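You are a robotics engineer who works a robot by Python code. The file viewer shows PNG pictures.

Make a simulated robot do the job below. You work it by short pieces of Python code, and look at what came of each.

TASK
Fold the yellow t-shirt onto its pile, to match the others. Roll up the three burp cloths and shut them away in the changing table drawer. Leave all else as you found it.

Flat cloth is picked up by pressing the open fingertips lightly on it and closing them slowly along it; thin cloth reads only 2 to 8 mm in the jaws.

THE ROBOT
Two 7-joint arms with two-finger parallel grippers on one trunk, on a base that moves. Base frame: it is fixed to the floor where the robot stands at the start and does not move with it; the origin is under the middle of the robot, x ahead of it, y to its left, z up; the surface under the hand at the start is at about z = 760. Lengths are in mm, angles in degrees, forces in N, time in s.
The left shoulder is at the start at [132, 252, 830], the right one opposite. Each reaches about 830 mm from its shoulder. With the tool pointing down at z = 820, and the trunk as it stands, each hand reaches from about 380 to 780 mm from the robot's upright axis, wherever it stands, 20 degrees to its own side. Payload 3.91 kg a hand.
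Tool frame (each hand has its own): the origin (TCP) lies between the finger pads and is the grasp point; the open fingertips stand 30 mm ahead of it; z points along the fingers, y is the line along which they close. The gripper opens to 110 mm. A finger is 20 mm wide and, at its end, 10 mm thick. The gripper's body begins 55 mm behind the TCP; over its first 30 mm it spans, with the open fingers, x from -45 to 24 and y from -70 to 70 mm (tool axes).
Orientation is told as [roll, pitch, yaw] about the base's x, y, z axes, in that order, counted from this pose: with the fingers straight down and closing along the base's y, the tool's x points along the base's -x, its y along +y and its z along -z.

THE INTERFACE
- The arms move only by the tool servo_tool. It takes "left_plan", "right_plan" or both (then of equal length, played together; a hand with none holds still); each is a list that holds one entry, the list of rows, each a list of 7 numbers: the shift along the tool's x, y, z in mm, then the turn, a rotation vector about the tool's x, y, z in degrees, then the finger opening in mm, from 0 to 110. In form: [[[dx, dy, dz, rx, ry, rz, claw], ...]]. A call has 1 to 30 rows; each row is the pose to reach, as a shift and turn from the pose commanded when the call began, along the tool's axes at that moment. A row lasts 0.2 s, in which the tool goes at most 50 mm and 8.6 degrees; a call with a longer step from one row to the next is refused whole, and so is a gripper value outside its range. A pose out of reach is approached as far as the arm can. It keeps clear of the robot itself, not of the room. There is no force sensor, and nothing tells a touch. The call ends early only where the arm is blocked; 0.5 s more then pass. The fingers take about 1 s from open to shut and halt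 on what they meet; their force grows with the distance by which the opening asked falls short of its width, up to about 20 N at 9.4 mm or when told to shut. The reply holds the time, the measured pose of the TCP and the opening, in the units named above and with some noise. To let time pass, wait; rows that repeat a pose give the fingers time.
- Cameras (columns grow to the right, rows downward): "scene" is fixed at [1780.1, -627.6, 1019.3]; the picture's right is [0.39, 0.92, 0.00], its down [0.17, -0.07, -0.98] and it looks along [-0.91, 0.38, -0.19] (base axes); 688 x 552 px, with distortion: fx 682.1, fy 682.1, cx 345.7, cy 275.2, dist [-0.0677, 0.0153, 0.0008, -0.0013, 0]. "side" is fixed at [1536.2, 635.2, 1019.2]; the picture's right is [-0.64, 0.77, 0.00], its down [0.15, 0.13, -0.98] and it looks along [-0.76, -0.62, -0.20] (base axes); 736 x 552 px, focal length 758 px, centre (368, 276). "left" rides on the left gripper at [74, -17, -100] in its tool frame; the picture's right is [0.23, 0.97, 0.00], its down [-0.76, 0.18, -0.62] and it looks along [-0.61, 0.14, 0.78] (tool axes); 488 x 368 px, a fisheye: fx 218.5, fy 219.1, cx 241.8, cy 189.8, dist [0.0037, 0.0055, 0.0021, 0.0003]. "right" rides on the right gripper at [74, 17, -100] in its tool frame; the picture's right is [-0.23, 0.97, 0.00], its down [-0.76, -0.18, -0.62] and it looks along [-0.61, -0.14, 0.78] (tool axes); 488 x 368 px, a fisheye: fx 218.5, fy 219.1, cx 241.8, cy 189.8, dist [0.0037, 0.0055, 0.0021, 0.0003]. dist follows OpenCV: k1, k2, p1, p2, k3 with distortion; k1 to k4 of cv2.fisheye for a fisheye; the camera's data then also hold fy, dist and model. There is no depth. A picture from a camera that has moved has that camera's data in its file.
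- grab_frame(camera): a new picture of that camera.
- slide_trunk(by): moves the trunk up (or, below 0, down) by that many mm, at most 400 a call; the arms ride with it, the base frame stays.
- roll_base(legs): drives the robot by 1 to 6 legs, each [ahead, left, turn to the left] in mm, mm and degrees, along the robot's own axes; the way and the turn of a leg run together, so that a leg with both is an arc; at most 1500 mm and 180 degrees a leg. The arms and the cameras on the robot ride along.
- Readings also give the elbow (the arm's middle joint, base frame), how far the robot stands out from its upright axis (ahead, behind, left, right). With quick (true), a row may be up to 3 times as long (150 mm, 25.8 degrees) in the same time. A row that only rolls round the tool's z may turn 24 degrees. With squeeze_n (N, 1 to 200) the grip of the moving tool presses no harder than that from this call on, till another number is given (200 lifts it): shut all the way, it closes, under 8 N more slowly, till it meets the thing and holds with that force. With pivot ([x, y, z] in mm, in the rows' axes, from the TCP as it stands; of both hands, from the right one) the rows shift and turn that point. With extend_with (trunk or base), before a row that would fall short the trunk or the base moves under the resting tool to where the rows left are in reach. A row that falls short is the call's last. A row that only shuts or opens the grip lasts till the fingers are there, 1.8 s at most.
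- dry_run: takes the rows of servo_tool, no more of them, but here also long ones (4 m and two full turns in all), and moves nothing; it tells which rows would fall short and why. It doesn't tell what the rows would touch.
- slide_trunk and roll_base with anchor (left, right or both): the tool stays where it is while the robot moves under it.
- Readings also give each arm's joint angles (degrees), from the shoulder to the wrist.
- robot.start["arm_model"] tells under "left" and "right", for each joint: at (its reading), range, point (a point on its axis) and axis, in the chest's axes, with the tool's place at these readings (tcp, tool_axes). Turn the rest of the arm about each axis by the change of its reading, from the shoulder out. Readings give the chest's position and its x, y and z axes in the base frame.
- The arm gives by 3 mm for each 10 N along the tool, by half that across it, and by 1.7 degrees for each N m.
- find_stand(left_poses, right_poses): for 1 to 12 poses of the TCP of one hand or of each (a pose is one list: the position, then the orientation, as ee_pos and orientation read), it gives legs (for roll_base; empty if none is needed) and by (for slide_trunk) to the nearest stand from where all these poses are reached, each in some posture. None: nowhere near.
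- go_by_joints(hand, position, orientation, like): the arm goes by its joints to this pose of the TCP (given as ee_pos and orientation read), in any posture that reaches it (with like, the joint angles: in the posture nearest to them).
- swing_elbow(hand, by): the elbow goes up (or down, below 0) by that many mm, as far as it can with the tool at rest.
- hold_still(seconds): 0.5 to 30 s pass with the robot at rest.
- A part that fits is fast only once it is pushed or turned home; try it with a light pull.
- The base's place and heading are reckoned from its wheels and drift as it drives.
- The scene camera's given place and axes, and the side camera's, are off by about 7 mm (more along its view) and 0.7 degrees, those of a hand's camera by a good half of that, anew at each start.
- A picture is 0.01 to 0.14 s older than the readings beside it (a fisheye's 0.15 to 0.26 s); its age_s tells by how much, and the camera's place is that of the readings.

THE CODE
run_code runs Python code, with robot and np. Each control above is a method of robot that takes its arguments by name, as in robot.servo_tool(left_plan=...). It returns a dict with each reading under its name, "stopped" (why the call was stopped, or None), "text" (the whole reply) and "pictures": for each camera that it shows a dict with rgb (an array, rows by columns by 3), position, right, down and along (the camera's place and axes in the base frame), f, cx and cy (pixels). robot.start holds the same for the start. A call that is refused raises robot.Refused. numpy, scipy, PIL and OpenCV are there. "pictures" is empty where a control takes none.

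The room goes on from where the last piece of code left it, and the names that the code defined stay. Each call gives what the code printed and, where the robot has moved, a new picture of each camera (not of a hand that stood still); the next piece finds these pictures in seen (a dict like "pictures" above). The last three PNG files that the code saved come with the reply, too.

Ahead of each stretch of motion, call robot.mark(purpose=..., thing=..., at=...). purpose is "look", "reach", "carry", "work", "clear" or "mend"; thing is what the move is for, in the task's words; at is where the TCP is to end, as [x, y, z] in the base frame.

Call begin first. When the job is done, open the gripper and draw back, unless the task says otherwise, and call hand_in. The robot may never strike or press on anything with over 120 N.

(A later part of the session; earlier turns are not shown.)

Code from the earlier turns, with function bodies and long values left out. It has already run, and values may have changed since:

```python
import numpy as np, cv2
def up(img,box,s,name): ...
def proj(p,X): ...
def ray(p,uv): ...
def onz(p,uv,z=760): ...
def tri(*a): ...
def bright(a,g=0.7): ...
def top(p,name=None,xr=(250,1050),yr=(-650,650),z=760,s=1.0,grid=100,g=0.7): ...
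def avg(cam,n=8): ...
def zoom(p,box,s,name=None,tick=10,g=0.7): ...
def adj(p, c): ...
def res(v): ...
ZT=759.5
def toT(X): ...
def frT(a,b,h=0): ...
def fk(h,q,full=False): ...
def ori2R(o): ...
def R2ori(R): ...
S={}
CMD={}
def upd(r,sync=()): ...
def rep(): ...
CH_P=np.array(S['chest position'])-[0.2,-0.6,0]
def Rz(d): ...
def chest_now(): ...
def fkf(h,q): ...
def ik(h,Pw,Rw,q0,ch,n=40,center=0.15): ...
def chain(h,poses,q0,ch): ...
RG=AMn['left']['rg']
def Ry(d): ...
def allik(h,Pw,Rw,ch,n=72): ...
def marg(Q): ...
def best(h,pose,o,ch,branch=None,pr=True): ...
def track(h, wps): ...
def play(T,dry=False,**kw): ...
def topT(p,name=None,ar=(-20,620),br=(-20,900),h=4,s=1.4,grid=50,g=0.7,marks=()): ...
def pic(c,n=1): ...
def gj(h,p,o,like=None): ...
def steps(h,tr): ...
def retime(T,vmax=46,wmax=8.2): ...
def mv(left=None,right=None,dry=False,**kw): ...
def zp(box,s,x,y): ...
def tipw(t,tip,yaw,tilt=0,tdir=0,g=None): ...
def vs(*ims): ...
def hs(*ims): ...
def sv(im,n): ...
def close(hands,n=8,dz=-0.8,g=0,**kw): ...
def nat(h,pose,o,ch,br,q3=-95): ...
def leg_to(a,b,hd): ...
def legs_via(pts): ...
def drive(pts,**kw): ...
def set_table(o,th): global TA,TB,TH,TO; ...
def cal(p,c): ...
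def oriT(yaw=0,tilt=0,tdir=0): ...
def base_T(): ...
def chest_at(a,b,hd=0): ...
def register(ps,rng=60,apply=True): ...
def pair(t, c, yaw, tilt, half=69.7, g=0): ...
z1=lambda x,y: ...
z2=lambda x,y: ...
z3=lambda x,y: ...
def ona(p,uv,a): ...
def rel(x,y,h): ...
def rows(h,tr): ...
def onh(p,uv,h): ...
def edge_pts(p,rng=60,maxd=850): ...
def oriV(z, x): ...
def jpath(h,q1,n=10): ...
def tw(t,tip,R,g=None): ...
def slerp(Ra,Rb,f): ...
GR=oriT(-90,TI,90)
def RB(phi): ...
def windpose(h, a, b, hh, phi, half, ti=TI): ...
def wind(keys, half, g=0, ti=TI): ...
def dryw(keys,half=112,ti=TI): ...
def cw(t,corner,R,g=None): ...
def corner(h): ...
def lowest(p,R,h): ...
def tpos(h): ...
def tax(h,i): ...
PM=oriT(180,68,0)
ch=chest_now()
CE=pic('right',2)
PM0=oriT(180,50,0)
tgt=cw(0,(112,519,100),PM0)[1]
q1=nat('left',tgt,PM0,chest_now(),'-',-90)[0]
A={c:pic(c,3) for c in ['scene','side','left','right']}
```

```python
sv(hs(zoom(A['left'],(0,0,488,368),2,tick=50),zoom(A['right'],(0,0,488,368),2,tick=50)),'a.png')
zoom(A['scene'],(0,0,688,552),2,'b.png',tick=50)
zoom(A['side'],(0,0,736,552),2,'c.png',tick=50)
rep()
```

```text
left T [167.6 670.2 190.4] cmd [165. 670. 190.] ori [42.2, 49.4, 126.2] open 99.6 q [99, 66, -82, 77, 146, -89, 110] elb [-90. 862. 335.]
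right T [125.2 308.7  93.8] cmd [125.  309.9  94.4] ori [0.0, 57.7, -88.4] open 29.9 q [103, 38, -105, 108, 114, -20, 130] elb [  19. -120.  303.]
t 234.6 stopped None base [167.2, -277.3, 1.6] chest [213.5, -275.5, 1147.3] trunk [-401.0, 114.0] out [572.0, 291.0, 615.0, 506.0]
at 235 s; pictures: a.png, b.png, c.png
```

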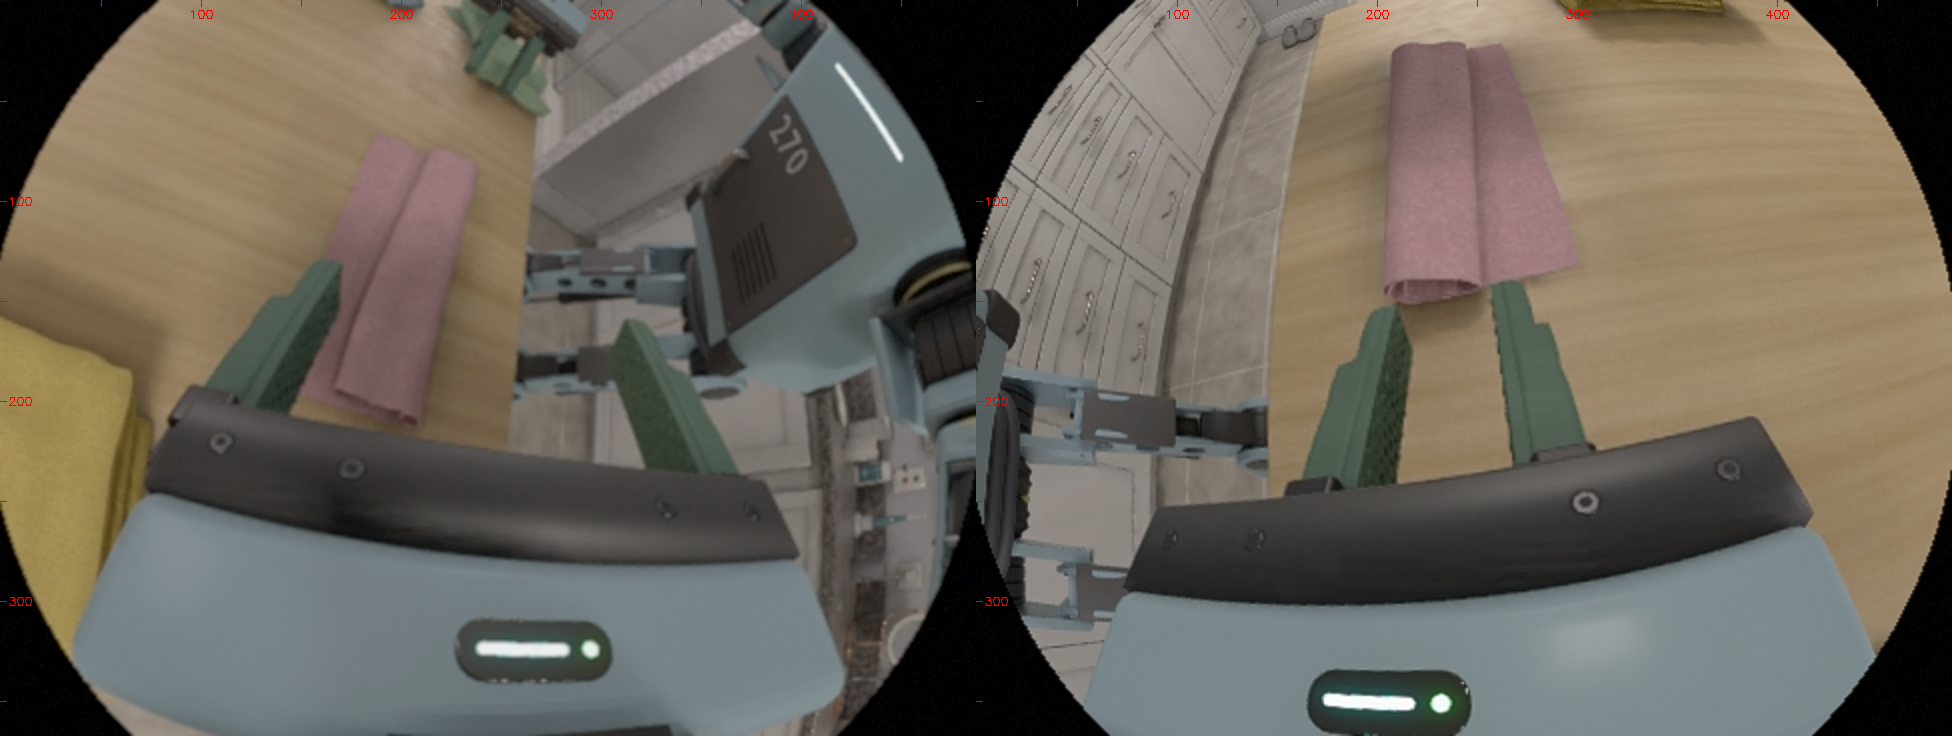

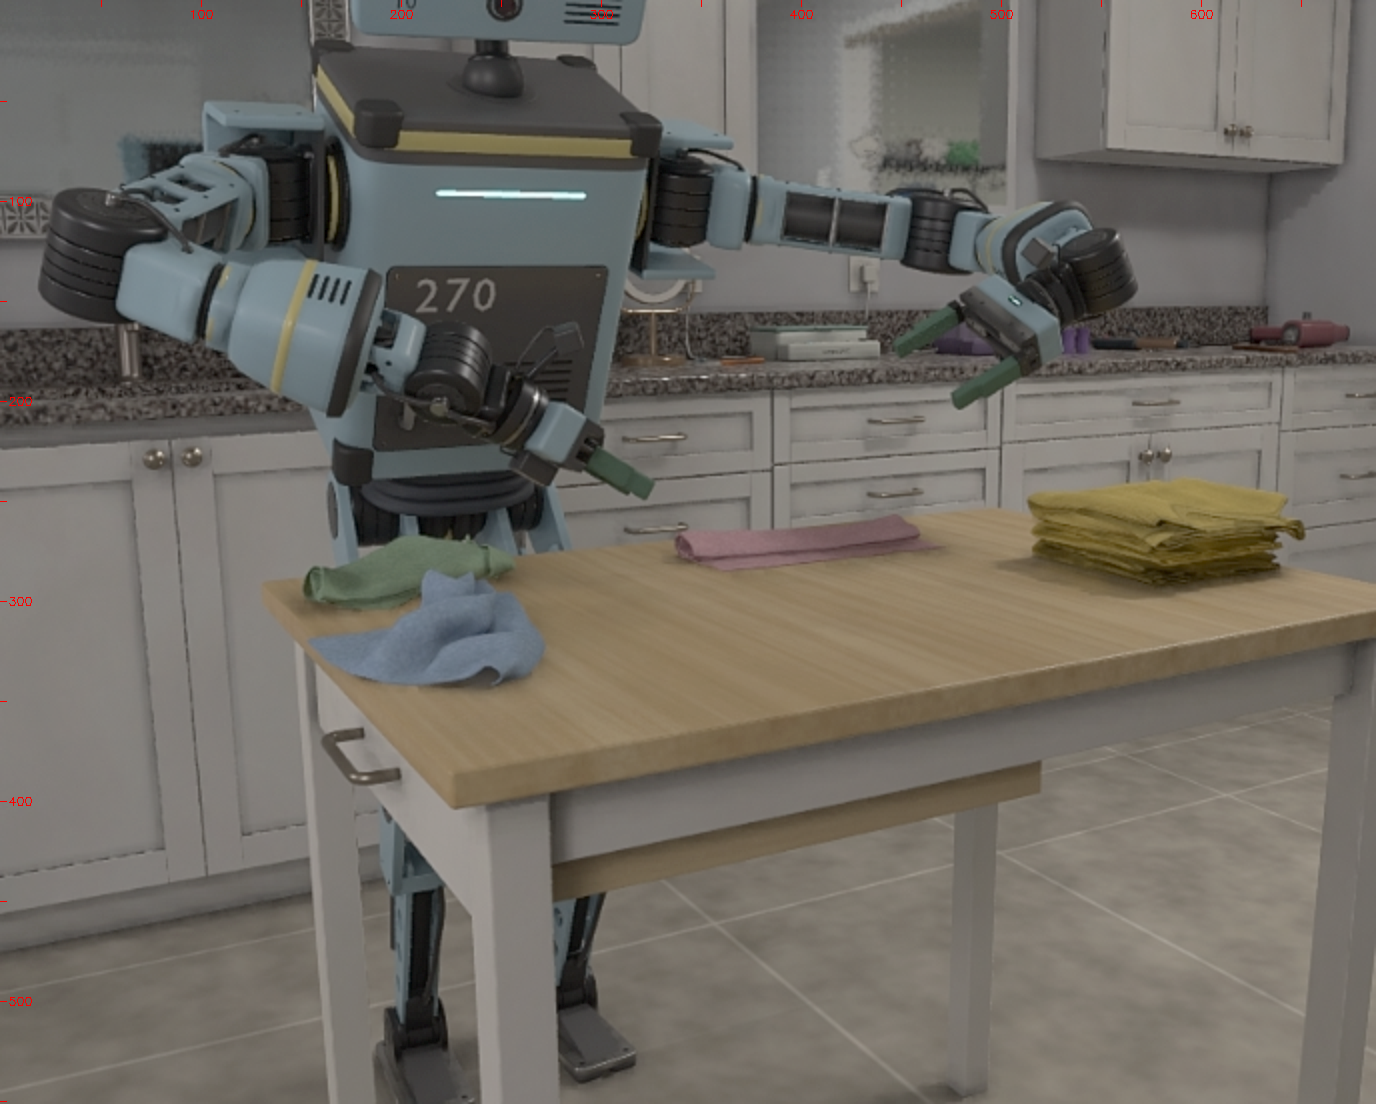

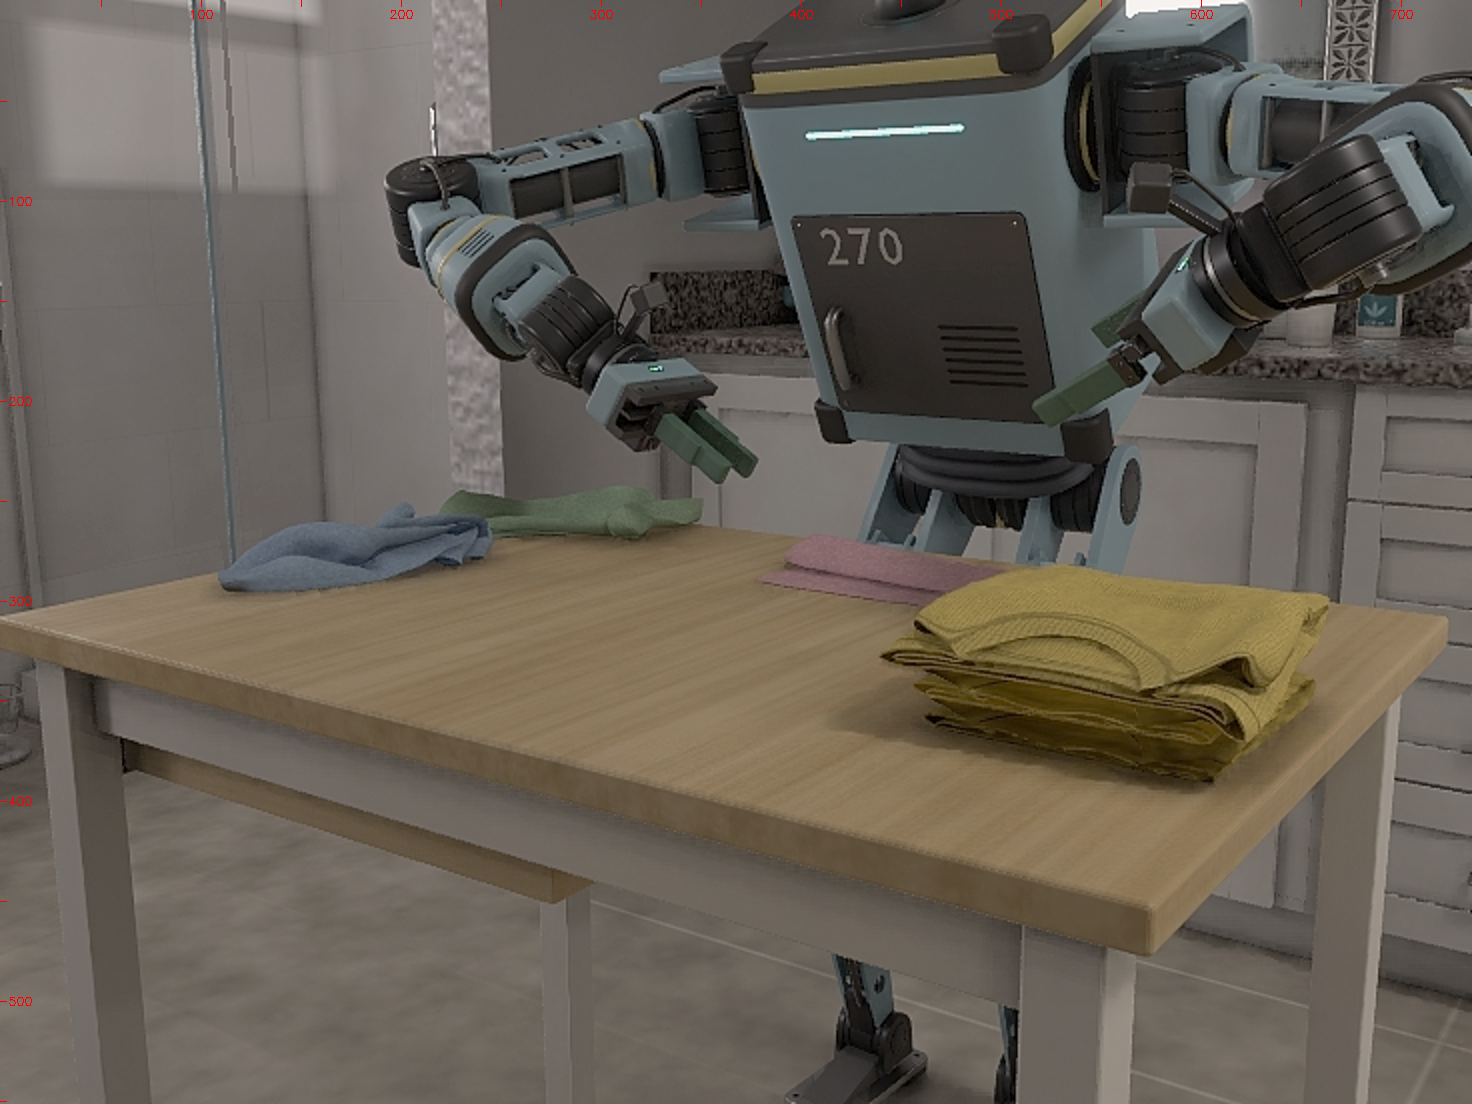

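```python
A['right']=pic('right',6); A['scene']=pic('scene',6)
zoom(A['right'],(190,115,310,165),12,'a.png',tick=10)
zoom(A['scene'],(325,245,485,295),10,'b.png',tick=10)
for uv in [(203,143),(251,142),(299,132),(208,24),(244,22),(262,22)]:
    print(uv,onh(A['right'],uv,2).round(),onh(A['right'],uv,12).round())
print(RG)
```

```text
(203, 143) [ 75. 405.   2.] [ 79. 399.  12.]
(251, 142) [131. 393.   2.] [132. 386.  12.]
(299, 132) [186. 394.   2.] [184. 388.  12.]
(208, 24) [ 90. 695.   2.] [ 93. 674.  12.]
(244, 22) [159. 664.   2.] [159. 644.  12.]
(262, 22) [191. 649.   2.] [189. 631.  12.]
[[ -66.  170.]
 [ -23.  147.]
 [-147.  147.]
 [   2.  144.]
 [-164.  164.]
 [-115.  115.]
 [-172.  172.]]
at 235 s; pictures: a.png, b.png
```

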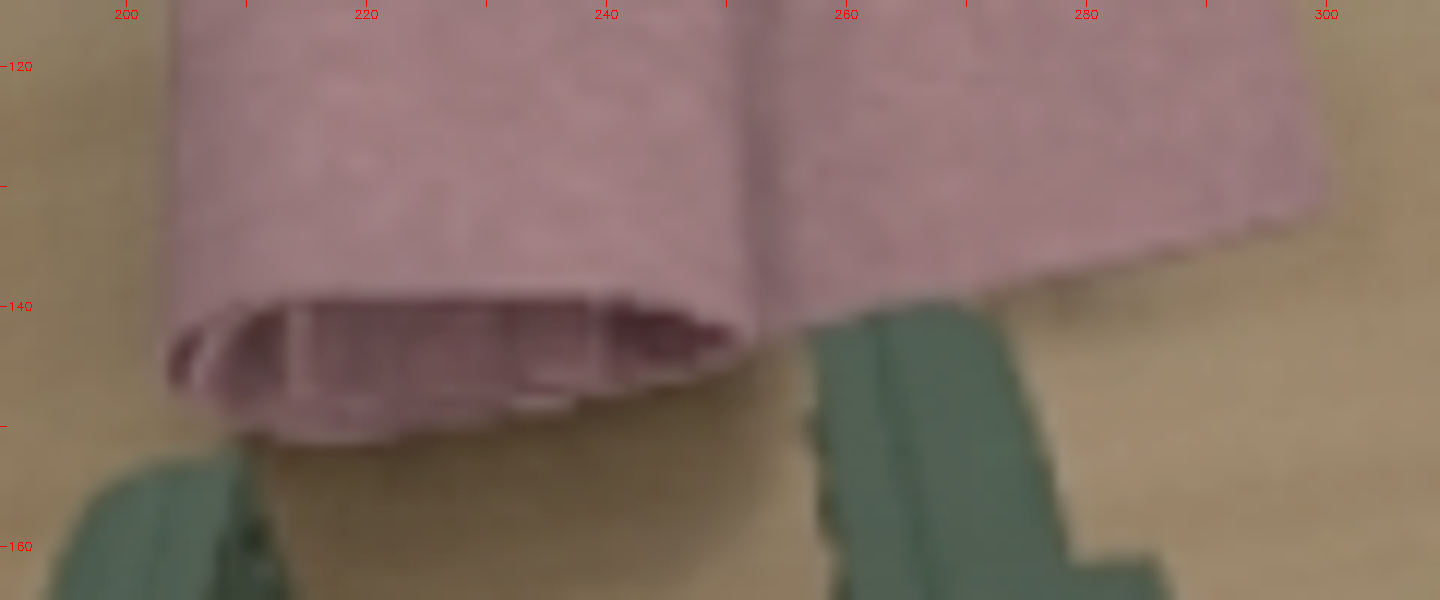

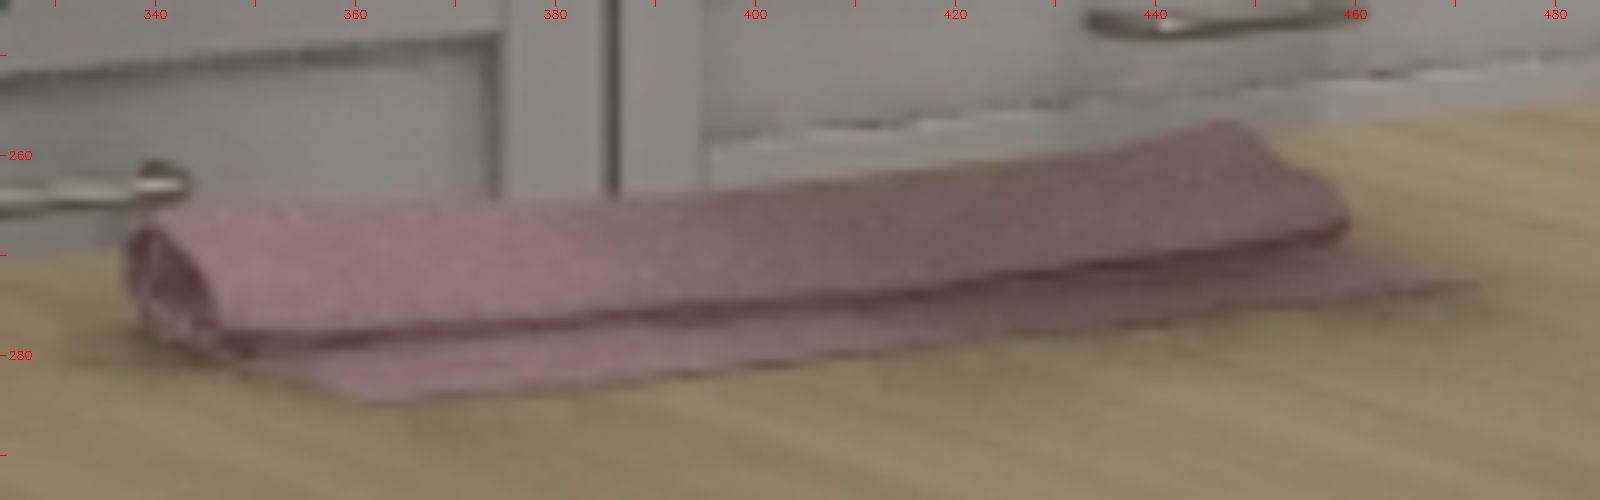

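```python
A['left']=pic('left',6)
sv(hs(zoom(A['left'],(255,0,400,150),6,tick=10),zoom(A['side'],(0,150,300,450),3,tick=20)),'a.png')
zoom(A['scene'],(135,300,295,460),8,'b.png',tick=10)
print(ZT)
for uv in [(297,118),(320,107),(340,97),(270,103),(280,110)]:
    print(uv,toT(onz(A['left'],uv,0)).round())
for uv in [(5,385),(20,380),(5,350)]:
    print(uv,toT(onz(A['side'],uv,0)).round())
```

```text
759.5
(297, 118) [-1010.  -621.  -760.]
(320, 107) [-1436. -1062.  -760.]
(340, 97) [-2049. -1711.  -760.]
(270, 103) [-664. -573. -760.]
(280, 110) [-783. -571. -760.]
(5, 385) [ -359. -1792.  -760.]
(20, 380) [ -428. -1800.  -760.]
(5, 350) [ -623. -2256.  -760.]
at 235 s; pictures: a.png, b.png
```

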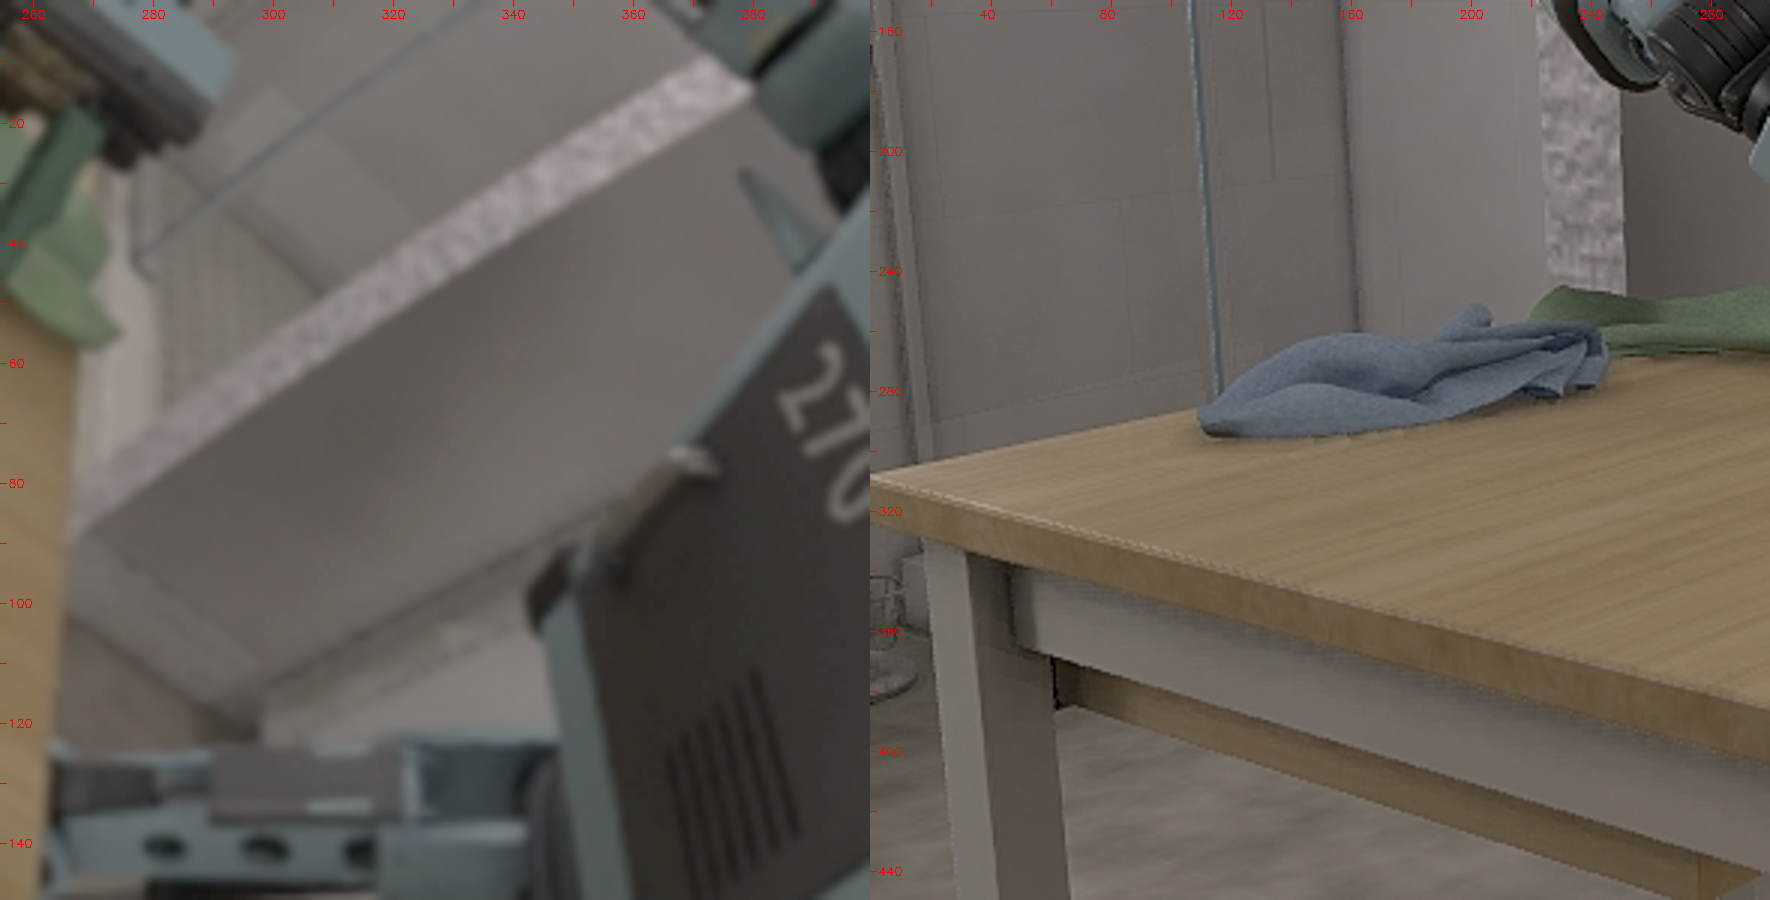

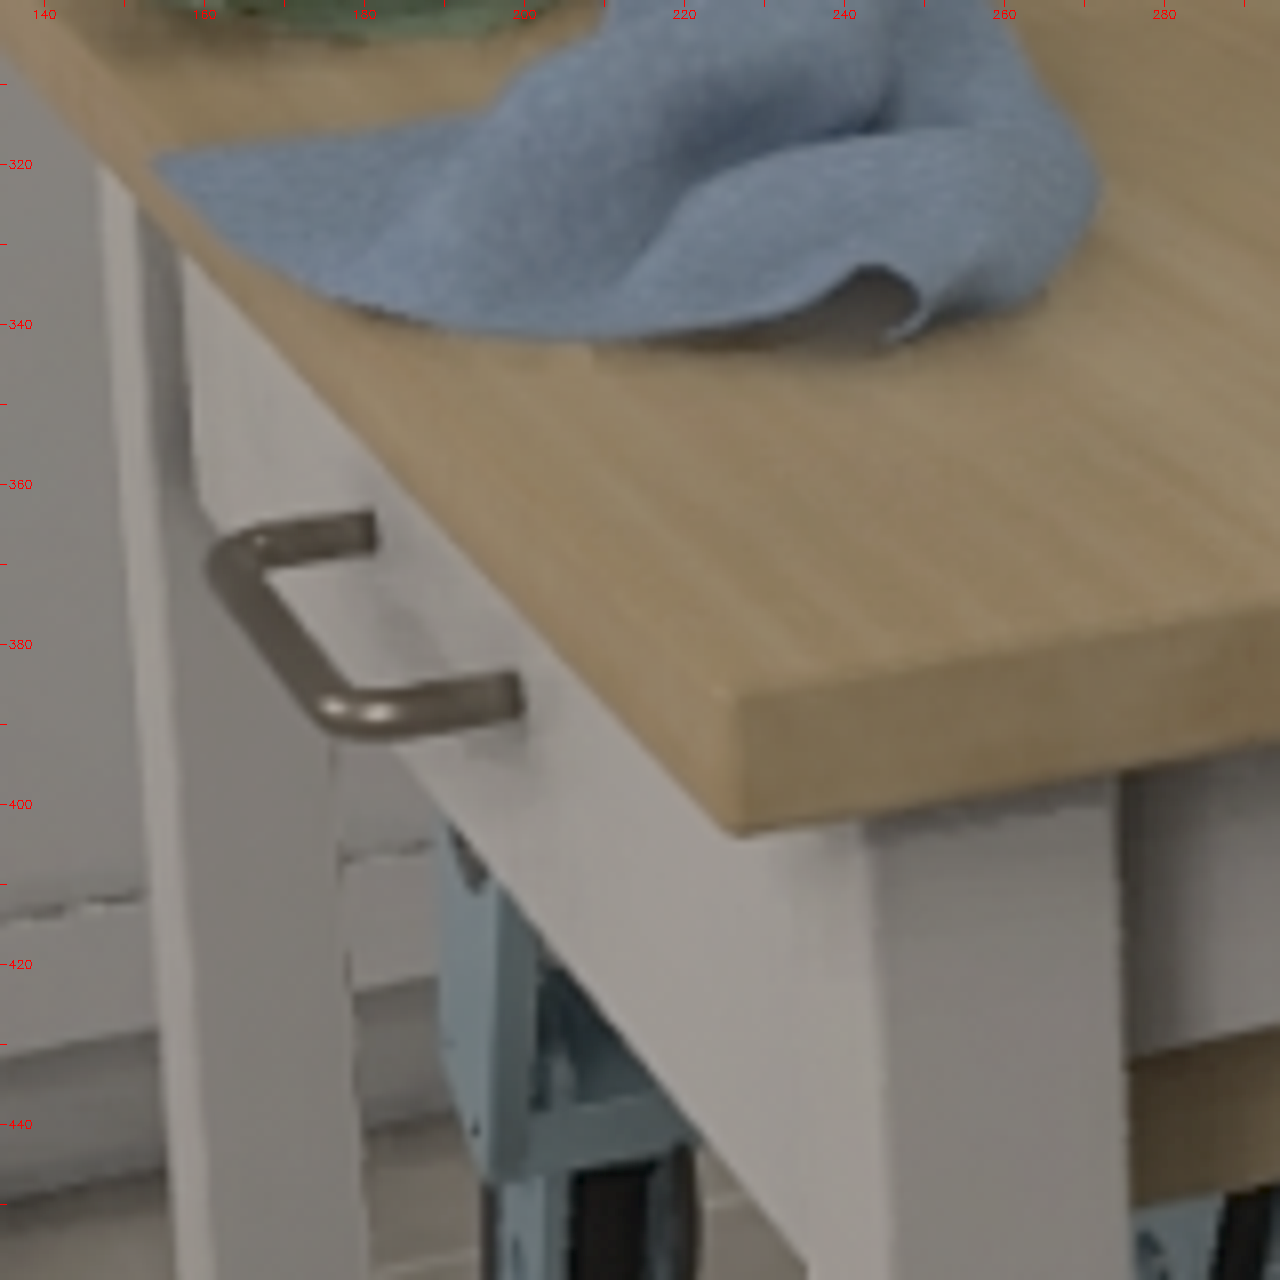

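```python
def vline(p1,uv1,p2,uv2):
    o1=toT(p1['position']); d1=toT(np.array(p1['position'])+ray(p1,uv1))-o1
    o2=toT(p2['position']); d2=toT(np.array(p2['position'])+ray(p2,uv2))-o2
    t=np.linalg.solve(np.c_[d1[:2],-d2[:2]],(o2-o1)[:2]); return (o1+t[0]*d1).round(),(o2+t[1]*d2).round()
print(ray(A['left'],(300,60)))
print('trim right edge',vline(A['left'],(330,44),A['side'],(251,230)))
print('trim left edge',vline(A['left'],(328,38),A['side'],(225,230)))
print('glass edge',vline(A['left'],(300,22),A['side'],(114,240)))
for uv in [(269,88),(265,100),(292,119),(280,60),(278,45)]: print(uv,toT(onz(A['left'],uv,0)).round())
def onb(p,uv,b):
    o=toT(p['position']); d=toT(np.array(p['position'])+ray(p,uv))-o; return o+d*(b-o[1])/d[1]
for b in (15,20,25):
    print(b,onb(A['scene'],(181,365.8),b).round(),onb(A['scene'],(199.5,386.3),b).round(),onb(A['scene'],(159.5,363),b).round(),onb(A['scene'],(230,452),b).round())
for uv,a in [((162.5,369.5),240),((176,389),365)]: print(ona(A['scene'],uv,a).round())
for X in [(603,0,0),(603,0,-25),(583,20,-100),(583,70,-100),(20,20,-100),(70,20,-100)]: print(X,proj(A['scene'],frT(*X)).round(1))
```

```text
[-0.4 -0.8 -0.4]
trim right edge (array([-513., -555.,  -34.]), array([-513., -555.,  -55.]))
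trim left edge (array([-555., -712.,  -54.]), array([-555., -712.,  -72.]))
glass edge (array([ -582., -1329.,  -291.]), array([ -582., -1329.,  -161.]))
(269, 88) [-642. -744. -760.]
(265, 100) [-607. -569. -760.]
(292, 119) [-939. -564. -760.]
(280, 60) [ -770. -1307.  -760.]
(278, 45) [ -737. -1587.  -760.]
15 [318.  15. -61.] [422.  15. -60.] [ 156.   15. -102.] [ 551.   15. -104.]
20 [296.  20. -68.] [402.  20. -67.] [ 130.   20. -110.] [ 534.   20. -112.]
25 [274.  25. -75.] [383.  25. -75.] [ 105.   25. -118.] [ 517.   25. -120.]
[240.   3. -87.]
[365.  -5. -79.]
(603, 0, 0) [226.9 385.5]
(603, 0, -25) [228.  406.8]
(583, 20, -100) [242.3 458.1]
(583, 70, -100) [281.7 449.4]
(20, 20, -100) [146.6 342.4]
(70, 20, -100) [152. 349.]
at 235 s; pictures: none, as the robot has not moved
```

```python
def cwp(c,R): return tuple(toT(frT(*c)+10*R[:,0]-30*R[:,2]).round(1))
def twp(c,R): return tuple(toT(frT(*c)-30*R[:,2]).round(1))
print(CH_P,chest_now()[0],toT(chest_now()[0]),toT(chest_at(-313,314)[0]))
print(chest_now()[1].round(2),chest_at(-313,314)[1].round(2))
def chest_rel(a,b,hd=0,dz=0):
    c=chest_now(); a0,b0,h0=base_T(); o0=frT(a0,b0); o1=frT(a,b); R=Rz(hd-h0); return o1+R@(c[0]-o0)+[0,0,dz],R@c[1]
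def HR(yaw,pitch,up=1):
    # handle grasp: fingers toward +b turned by yaw toward +a, pitched down; closing in the vertical plane
    z=np.array([np.sin(np.radians(yaw))*np.cos(np.radians(pitch)),np.cos(np.radians(yaw))*np.cos(np.radians(pitch)),-np.sin(np.radians(pitch))])
    x=np.cross(z,[0,0,1])*up
    return oriV(z,x)
for st_ in [(-325,-30),(-325,-80)]:
    ch=chest_rel(*st_); print('stand',st_)
    for c,R in [((105,519,60),oriT(180,55,0)),((97,519,12),oriT(180,60,0)),((200,519,12),PM),((290,519,8),PM)]:
        print(' palm',c,nat('left',cwp(c,R),R,ch,'-'),nat('left',cwp(c,R),R,ch,'+'))
    for yw in (90,-90):
        R=oriT(yw,0,0); print(' pick',yw,nat('left',(205,519,32),R,ch,'-'),nat('left',(205,519,32),R,ch,'+'))
        R=oriT(yw,10,-30); print(' place',yw,nat('left',(150,-130,-85),R,ch,'-'),nat('left',(150,-130,-85),R,ch,'+'))
    for up_ in (1,-1):
        R=HR(40,20,up_)
        for b in(-2,-330): print(' handle',up_,b,nat('right',(290,b,-85),R,ch,'-'),nat('right',(290,b,-85),R,ch,'+'))
```

```text
[  45.6   -0.6 1145.6] [ 213.5 -275.5 1147.3] [-266.5  314.8  387.8] [-267.4  313.4  386.1]
[[ 0.9 -0.   0.5]
 [ 0.   1.   0. ]
 [-0.5  0.   0.9]] [[ 0.9 -0.   0.5]
 [ 0.   1.   0. ]
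 [-0.5  0.   0.9]]
stand (-325, -30)
 palm (105, 519, 60) ([-17, 52, 35, 114, 59, -32, -179], -7) ([-17, 52, 35, 114, -121, 32, 1], 29)
 palm (97, 519, 12) ([-28, 63, 24, 109, 11, -7, -126], 35) ([-28, 63, 24, 109, -169, 7, 54], -5)
 palm (200, 519, 12) ([75, 83, -96, 94, -67, -28, -25], 50) ([75, 83, -96, 94, 113, 28, 155], 16)
 palm (290, 519, 8) ([83, 70, -97, 77, -68, -20, -21], 49) ([83, 70, -97, 77, 112, 20, 159], 12)
 pick 90 ([101, 62, -96, 64, 92, -70, 93], 45) ([101, 62, -96, 64, -88, 70, -87], 45)
 place 90 ([84, -6, -95, 62, 54, -67, 166], 5) ([84, -6, -95, 62, -126, 67, -14], 17)
 pick -90 ([101, 62, -96, 64, 92, -70, -87], 45) ([101, 62, -96, 64, -88, 70, 93], 45)
 place -90 ([84, -6, -95, 62, 54, -67, -14], 17) ([84, -6, -95, 62, -126, 67, 166], 5)
 handle 1 -2 ([76, 10, -95, 49, -120, -14, 94], 32) ([76, 10, -95, 49, 60, 14, -86], 32)
 handle 1 -330 ([76, 37, -96, 42, -161, -44, 136], 3) ([76, 37, -96, 42, 19, 44, -44], 39)
 handle -1 -2 ([76, 10, -95, 49, -120, -14, -86], 32) ([76, 10, -95, 49, 60, 14, 94], 32)
 handle -1 -330 ([76, 37, -96, 42, -161, -44, -44], 3) ([76, 37, -96, 42, 19, 44, 136], 35)
stand (-325, -80)
 palm (105, 519, 60) ([-17, 54, 37, 105, 74, -32, 165], 6) ([-17, 54, 37, 105, -106, 32, -15], 38)
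 palm (97, 519, 12) ([-28, 63, 27, 100, 105, -5, 141], 30) ([-28, 63, 27, 100, -75, 5, -39], 38)
 palm (200, 519, 12) ([79, 83, -100, 85, -85, -26, -4], 46) ([79, 83, -100, 85, 95, 26, 176], -3)
 palm (290, 519, 8) ([82, 70, -96, 67, -96, -18, 9], 51) ([82, 70, -96, 67, 84, 18, -171], 0)
 pick 90 ([100, 60, -94, 52, 95, -70, 82], 44) ([100, 60, -94, 52, -85, 70, -98], 44)
 place 90 ([85, 3, -96, 73, 53, -68, 167], 4) ([85, 3, -96, 73, -127, 68, -13], 26)
 pick -90 ([100, 60, -94, 52, 95, -70, -98], 44) ([100, 60, -94, 52, -85, 70, 82], 44)
 place -90 ([85, 3, -96, 73, 53, -68, -13], 26) ([85, 3, -96, 73, -127, 68, 167], 4)
 handle 1 -2 ([76, 1, -94, 40, -122, -13, 96], 24) ([76, 1, -94, 40, 58, 13, -84], 24)
 handle 1 -330 ([76, 36, -95, 50, -158, -35, 133], 5) ([76, 36, -95, 50, 22, 35, -47], 47)
 handle -1 -2 ([76, 1, -94, 40, -122, -13, -84], 24) ([76, 1, -94, 40, 58, 13, 96], 24)
 handle -1 -330 ([76, 36, -95, 50, -158, -35, -47], 5) ([76, 36, -95, 50, 22, 35, 133], 39)
at 235 s; pictures: none, as the robot has not moved
```

```python
robot.mark(purpose='reach',thing='pink burp cloth',at=frT(153,296,190).tolist())
drive([(-328,-60,0)])
A={c:pic(c,3) for c in ['left','right']}
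print(register([A['left'],A['right']],60,False))
```

```text
[[-15.3, -374.2, -0.03]]
left T [151.4 283.5 190. ] cmd [151.4 283.5 190. ] ori [42.1, 49.5, 125.8] open 99.6 q [99, 66, -82, 77, 146, -90, 110] elb [-106.  476.  333.]
right T [106.2 -76.8  94. ] cmd [106.2 -76.8  94. ] ori [0.1, 57.6, -88.9] open 29.9 q [103, 38, -105, 108, 114, -20, 130] elb [  -2. -503.  302.]
t 238.6 stopped None base [159.1, -659.2, 1.0] chest [205.0, -657.5, 1145.8] trunk [-401.0, 114.0] out [573.0, 291.0, 615.0, 505.0]
base T [-331.3  -67.3   -0.6]
table [ 482.  -588.7] 1.19 {0: (39, -0.2), 2: (15, -0.0)}
None
at 239 s; pictures: scene, right, left, side
```

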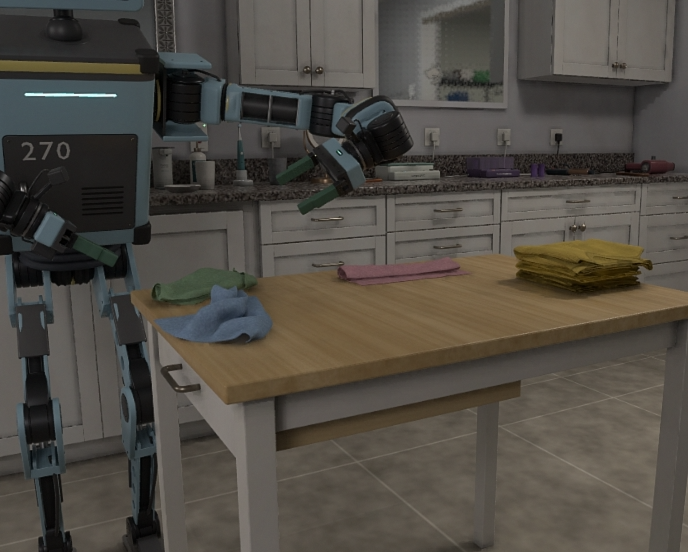

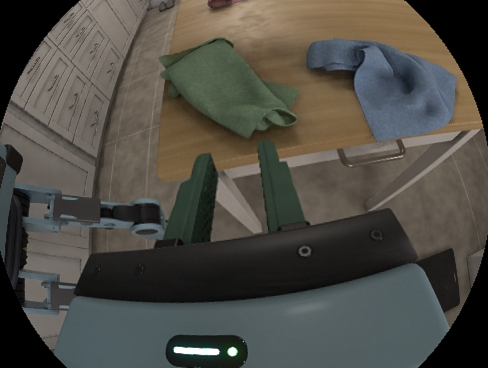

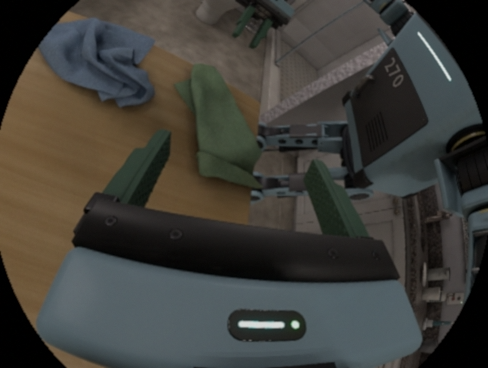

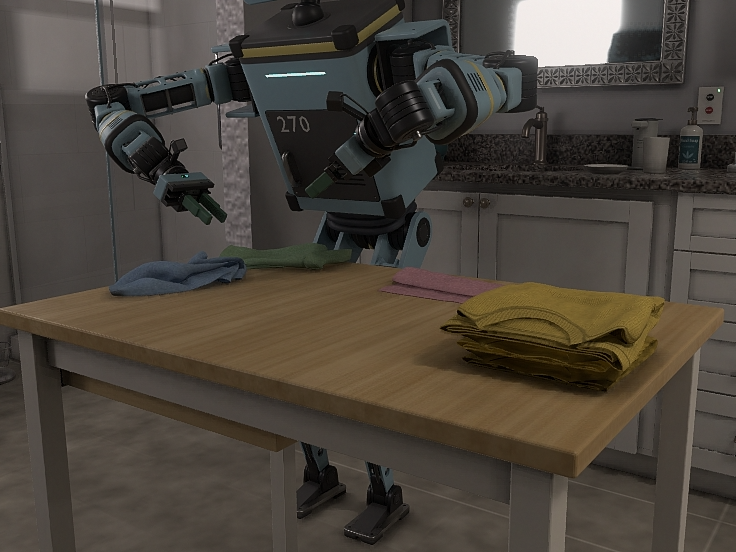

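```python
register([A['left'],A['right']],30,True)
A['scene']=pic('scene',4); A['right']=pic('right',6); A['left']=pic('left',6)
zoom(A['right'],(140,20,488,220),5,'a.png',tick=10)
for X in [(0,0,0),(200,0,0),(400,0,0),(0,200,0)]: print(X,proj(A['right'],frT(*X)).round(1))
print(base_T())
ch=chest_now()
for q3 in (-95,-60,-30):
  for c,R in [((105,519,60),oriT(180,60,0)),((97,519,12),oriT(180,62,0)),((200,519,12),PM),((290,519,8),PM)]:
    Q,E=allik('left',frT(*cwp(c,R)),R,ch,72); s=(marg(Q)>10)&(Q[:,1]<100)
    if q3==-95: print(c); [print('   ',q.round().astype(int).tolist(),toT(e).round()) for q,e in list(zip(Q[s],E[s]))[::3]]
```

```text
table [ 481.8 -589. ] 1.11 {0: (43, -0.1), 2: (17, -0.0)}
(0, 0, 0) [156.6 175.9]
(200, 0, 0) [325.1 141.6]
(400, 0, 0) [450.9 124.9]
(0, 200, 0) [166.3  69.8]
[-324.   -64.    -0.1]
(105, 519, 60)
    [0, 34, 41, 108, 68, -48, 152] [-357.  392.  130.]
    [-9, 43, 38, 108, 71, -36, 159] [-376.  430.  176.]
    [-52, 71, 46, 108, -13, -4, -90] [-344.  510.  339.]
    [127, 25, 133, 108, -43, -91, 30] [ 33. 347. 408.]
    [117, 17, 127, 108, -34, -99, 40] [ 52. 309. 361.]
    [62, 0, 85, 108, 25, -104, 103] [-64. 219. 108.]
    [51, 2, 76, 108, 36, -98, 114] [-118.  230.   77.]
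    [40, 6, 67, 108, 45, -90, 123] [-175.  251.   60.]
    [29, 11, 59, 108, 52, -80, 132] [-231.  279.   57.]
    [19, 18, 52, 108, 58, -70, 139] [-282.  314.   68.]
    [10, 26, 46, 108, 64, -59, 146] [-325.  352.   93.]
    [0, 34, 41, 108, -112, 48, -28] [-357.  392.  130.]
    [-9, 43, 38, 108, -109, 36, -21] [-376.  430.  176.]
    [-20, 52, 36, 108, -107, 24, -14] [-380.  463.  229.]
    [-33, 62, 38, 108, -112, 12, 0] [-369.  491.  284.]
    [133, 30, 137, 108, 131, 85, -156] [ 13. 373. 434.]
    [124, 22, 131, 108, 140, 94, -147] [ 41. 334. 393.]
    [114, 15, 125, 108, 149, 101, -136] [ 55. 297. 344.]
    [54, 1, 79, 108, -148, 100, -70] [-100.  225.   86.]
    [43, 5, 70, 108, -138, 93, -60] [-156.  243.   64.]
    [33, 9, 62, 108, -130, 84, -51] [-213.  269.   56.]
    [22, 16, 54, 108, -124, 74, -43] [-266.  302.   62.]
    [13, 23, 48, 108, -118, 63, -37] [-312.  339.   83.]
    [3, 31, 43, 108, -113, 52, -30] [-348.  378.  116.]
(97, 519, 12)
    [-2, 32, 37, 102, 75, -39, 142] [-369.  382.  127.]
    [-10, 41, 32, 102, 79, -27, 147] [-381.  421.  170.]
    [-18, 51, 28, 102, 84, -15, 152] [-380.  457.  218.]
    [-27, 61, 26, 102, 84, -3, 160] [-364.  487.  267.]
    [-40, 71, 27, 102, -85, -9, -22] [-334.  509.  315.]
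    [114, 24, 136, 102, -34, -97, 32] [ 36. 340. 340.]
    [105, 16, 129, 102, -23, -103, 43] [ 44. 301. 295.]
    [68, -1, 97, 102, 22, -103, 88] [-45. 214. 123.]
    [56, -1, 87, 102, 33, -98, 99] [-94. 213.  88.]
    [45, 1, 77, 102, 42, -90, 109] [-148.  222.   64.]
    [35, 4, 67, 102, 50, -82, 117] [-203.  240.   52.]
    [24, 9, 58, 102, 58, -72, 124] [-257.  268.   52.]
    [15, 16, 50, 102, 64, -61, 131] [-304.  302.   66.]
    [6, 24, 43, 102, 70, -50, 136] [-342.  341.   91.]
    [-2, 32, 37, 102, -105, 39, -38] [-369.  382.  127.]
    [-10, 41, 32, 102, -101, 27, -33] [-381.  421.  170.]
    [-18, 51, 28, 102, -96, 15, -28] [-380.  457.  218.]
    [-27, 61, 26, 102, -96, 3, -20] [-364.  487.  267.]
    [-40, 71, 27, 102, 95, 9, 158] [-334.  509.  315.]
    [114, 24, 136, 102, 146, 97, -148] [ 36. 340. 340.]
    [60, -1, 90, 102, -151, 100, -84] [-76. 212.  99.]
    [49, 0, 80, 102, -141, 93, -74] [-129.  217.   71.]
    [38, 3, 70, 102, -132, 85, -66] [-185.  233.   54.]
    [28, 7, 61, 102, -125, 75, -58] [-239.  258.   51.]
    [18, 14, 53, 102, -118, 65, -51] [-289.  290.   60.]
    [9, 21, 46, 102, -112, 54, -45] [-331.  328.   81.]
    [1, 29, 39, 102, -107, 42, -40] [-361.  368.  114.]
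    [60, 96, -89, 102, -78, -29, -13] [-262.  523.  382.]
(200, 519, 12)
    [16, 36, 25, 89, 74, -32, 139] [-282.  392.  113.]
    [11, 45, 16, 89, 80, -21, 145] [-293.  430.  148.]
    [8, 55, 8, 89, 84, -10, 150] [-292.  463.  189.]
    [7, 65, -2, 89, -79, -1, -36] [-279.  490.  233.]
    [12, 75, -19, 89, -84, -11, -21] [-256.  508.  276.]
    [47, 83, -63, 89, -79, -22, -15] [-223.  516.  317.]
    [109, 16, 135, 89, -21, -89, 44] [ 50. 298. 315.]
    [101, 9, 125, 89, -10, -92, 54] [ 49. 265. 274.]
    [93, 4, 115, 89, 1, -93, 65] [ 36. 238. 230.]
    [83, 1, 104, 89, 11, -92, 76] [ 13. 221. 186.]
    [73, -1, 93, 89, 22, -88, 86] [-20. 212. 146.]
    [63, -1, 82, 89, 31, -84, 96] [-59. 215. 111.]
    [53, 2, 71, 89, 40, -77, 105] [-103.  227.   84.]
    [44, 6, 60, 89, 48, -70, 113] [-148.  249.   68.]
    [36, 12, 51, 89, 56, -61, 120] [-191.  278.   63.]
    [28, 19, 41, 89, 62, -52, 127] [-229.  314.   69.]
    [22, 27, 33, 89, 68, -42, 133] [-260.  353.   86.]
    [16, 36, 25, 89, -106, 32, -41] [-282.  392.  113.]
    [11, 45, 16, 89, -100, 21, -35] [-293.  430.  148.]
    [8, 55, 8, 89, -96, 10, -30] [-292.  463.  189.]
    [7, 65, -2, 89, 101, 1, 144] [-279.  490.  233.]
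    [12, 75, -19, 89, 96, 11, 159] [-256.  508.  276.]
    [63, -1, 82, 89, -149, 84, -84] [-59. 215. 111.]
    [53, 2, 71, 89, -140, 77, -75] [-103.  227.   84.]
    [44, 6, 60, 89, -132, 70, -67] [-148.  249.   68.]
    [36, 12, 51, 89, -124, 61, -60] [-191.  278.   63.]
    [28, 19, 41, 89, -118, 52, -53] [-229.  314.   69.]
    [22, 27, 33, 89, -112, 42, -47] [-260.  353.   86.]
(290, 519, 8)
    [35, 38, 12, 72, 74, -29, 137] [-193.  396.  124.]
    [34, 46, 0, 72, 81, -20, 141] [-201.  428.  151.]
    [35, 54, -14, 72, 91, -11, 144] [-200.  455.  184.]
    [41, 62, -31, 72, 129, -3, 117] [-191.  476.  220.]
    [55, 68, -56, 72, -98, -8, -4] [-174.  489.  256.]
    [79, 71, -90, 72, -85, -17, -5] [-151.  493.  291.]
    [102, 68, -124, 72, -77, -26, -1] [-122.  488.  322.]
    [106, 13, 133, 72, -18, -74, 52] [ 51. 286. 300.]
    [100, 8, 121, 72, -8, -76, 61] [ 47. 261. 266.]
    [92, 5, 110, 72, 1, -76, 70] [ 35. 243. 230.]
    [84, 3, 98, 72, 11, -75, 79] [ 16. 233. 194.]
    [75, 2, 86, 72, 20, -73, 89] [ -9. 232. 160.]
    [67, 4, 74, 72, 29, -69, 97] [-40. 239. 131.]
    [59, 7, 62, 72, 38, -64, 106] [-72. 255. 108.]
    [52, 12, 51, 72, 46, -58, 113] [-105.  278.   95.]
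    [46, 18, 40, 72, 54, -51, 120] [-136.  307.   90.]
    [41, 24, 29, 72, 62, -43, 127] [-162.  340.   95.]
    [37, 32, 19, 72, 69, -35, 133] [-183.  374.  109.]
    [34, 40, 8, 72, -104, 26, -42] [-197.  407.  132.]
    [34, 49, -4, 72, -96, 17, -37] [-202.  437.  161.]
    [37, 57, -19, 72, -84, 8, -38] [-198.  463.  195.]
    [45, 64, -38, 72, 37, 2, -146] [-187.  481.  232.]
    [64, 5, 70, 72, -148, 68, -80] [-50. 243. 122.]
    [57, 8, 58, 72, -139, 62, -72] [-83. 262. 103.]
    [50, 13, 47, 72, -131, 56, -64] [-115.  287.   92.]
    [44, 20, 37, 72, -123, 48, -57] [-145.  318.   91.]
    [39, 27, 26, 72, -116, 41, -51] [-170.  351.   99.]
    [36, 35, 15, 72, -109, 32, -45] [-188.  385.  116.]
at 239 s; pictures: a.png
```

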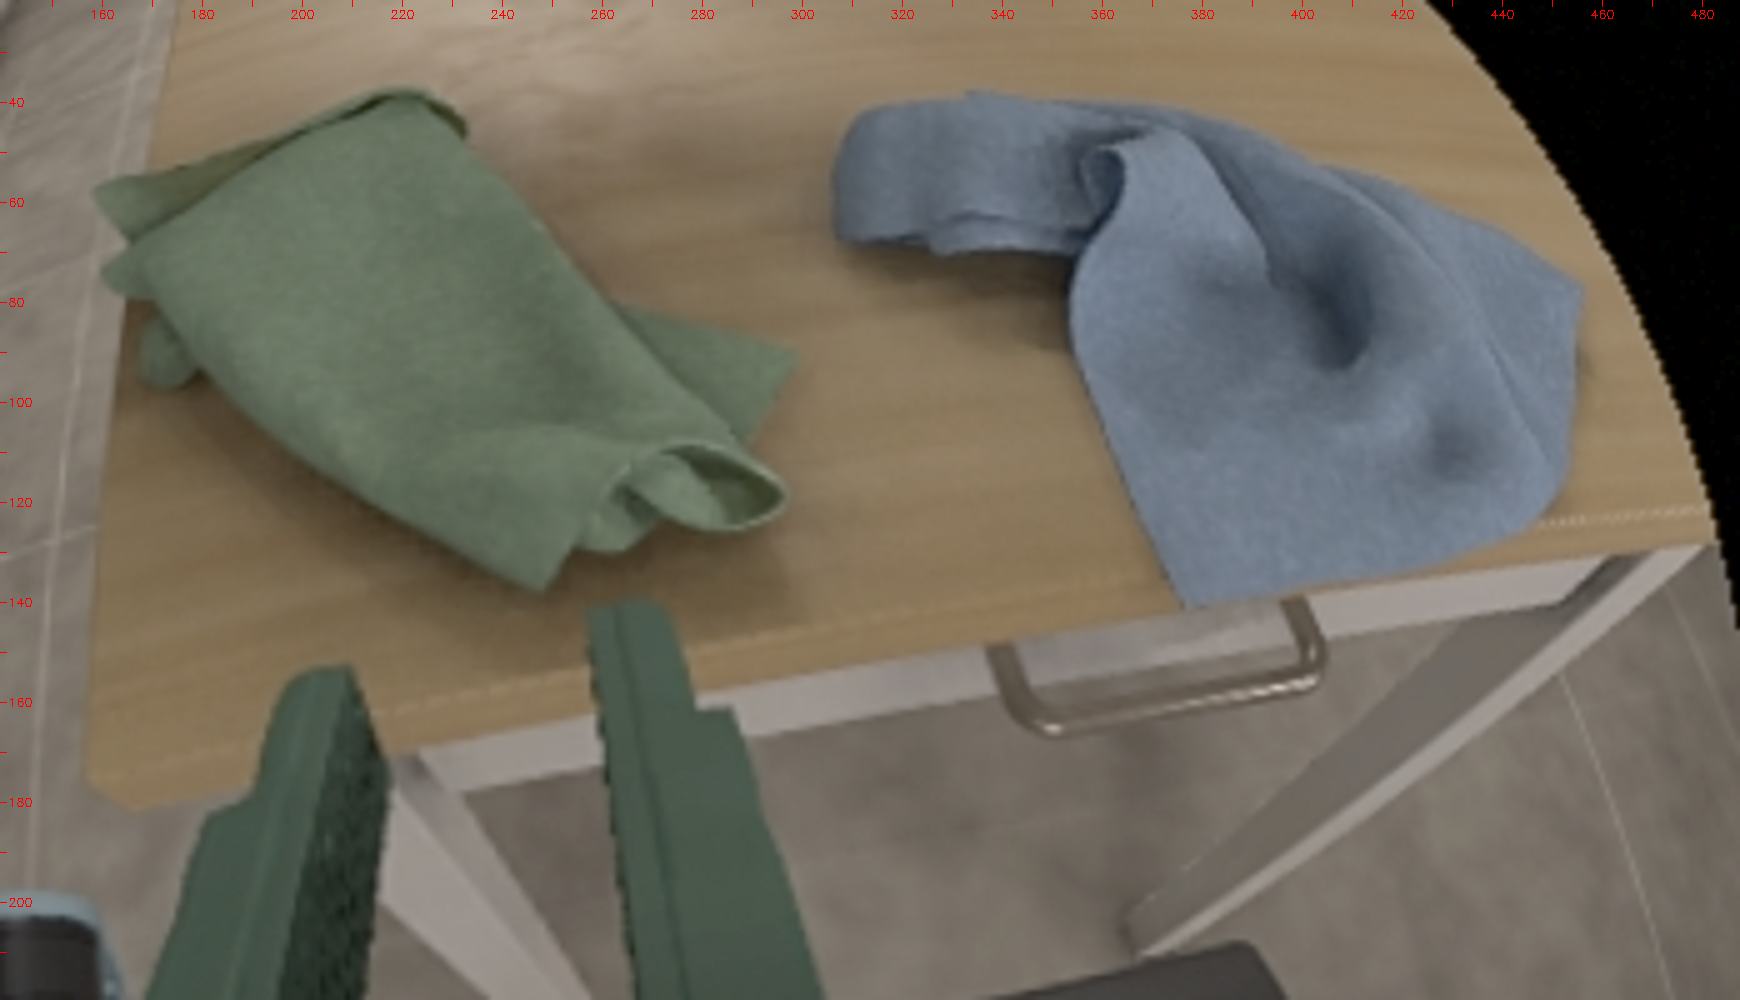

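```python
print(tri((A['right'],(348,163)),(A['scene'],(163.5,369.5))), )
print(tri((A['right'],(402,154.5)),(A['scene'],(177,389))), )
R=oriT(180,62,0); p_=cwp((95,519,75),R); print(p_)
Q,E=allik('left',frT(*p_),R,ch,72); s=(marg(Q)>10)&(Q[:,1]<70)&(Q[:,1]>35)&(Q[:,5]>0)&(Q[:,4]<0)
for q,e in zip(Q[s],E[s]): print(q.round().astype(int).tolist(),toT(e).round())
qq=Q[s][np.abs(Q[s][:,1]-52).argmin()]; print(qq.round()); jpath('left',qq)
```

```text
(array([ 733.1, -581.3,  676. ]), [1.0, 1.0])
(array([ 833.1, -581.4,  675.9]), [1.5, 1.5])
(np.float64(73.2), np.float64(519.0), np.float64(97.9))
[-6, 36, 43, 110, -108, 43, -27] [-378.  403.  149.]
[-9, 39, 42, 110, -107, 39, -25] [-384.  415.  165.]
[-12, 42, 41, 110, -106, 35, -23] [-389.  427.  182.]
[-16, 45, 40, 110, -105, 30, -21] [-392.  439.  199.]
[-20, 48, 40, 110, -104, 26, -19] [-394.  450.  217.]
[-24, 51, 40, 110, -104, 22, -16] [-393.  461.  236.]
[-28, 54, 40, 110, -104, 18, -13] [-392.  471.  255.]
[-32, 57, 41, 110, -105, 14, -9] [-388.  480.  274.]
[-37, 60, 42, 110, -108, 10, -3] [-383.  488.  293.]
[-43, 63, 44, 110, -118, 6, 9] [-376.  495.  312.]
[ -24.   51.   40.  110. -104.   22.  -16.]
  tip [149. 266. 175.] wrist [200. 452. 281.]
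  tip [176. 285.  85.] wrist [193. 429. 250.]
  tip [214. 322.  26.] wrist [179. 414. 222.]
  tip [253. 367.   3.] wrist [160. 408. 198.]
  tip [283. 412.  14.] wrist [135. 409. 177.]
  tip [292. 448.  50.] wrist [105. 418. 161.]
  tip [280. 468.  93.] wrist [ 71. 434. 151.]
  tip [250. 471. 124.] wrist [ 32. 454. 146.]
  tip [209. 468. 131.] wrist [-10. 476. 150.]
  tip [160. 477. 111.] wrist [-53. 499. 164.]
  tip [100. 519.  84.] wrist [-94. 519. 187.]
at 239 s; pictures: none, as the robot has not moved
```

```python
R62=oriT(180,64,0)
W=[(7,(130,430,165),slerp(CMD['left'][1],R62,0.5),105),cw(17,(92,519,55),R62,110)]
mv(left=W,dry=True)
W2=W+[cw(20,(97,519,14),oriT(180,66,0)),cw(25,(159,519,14),PM),cw(29,(205,519,5),PM),cw(33,(262,519,2),PM)]
mv(left=W2,dry=True)
print(lowest(frT(*cwp((262,519,2),PM)),PM,'left'))
```

```text
left rows 17 max step 24.7 mm 7.3 deg
every row is in reach
left rows 33 max step 24.7 mm 7.3 deg
every row is in reach
(array([170., 534.,   1.]), (-45, -16, -55))
at 239 s; pictures: scene, side
```

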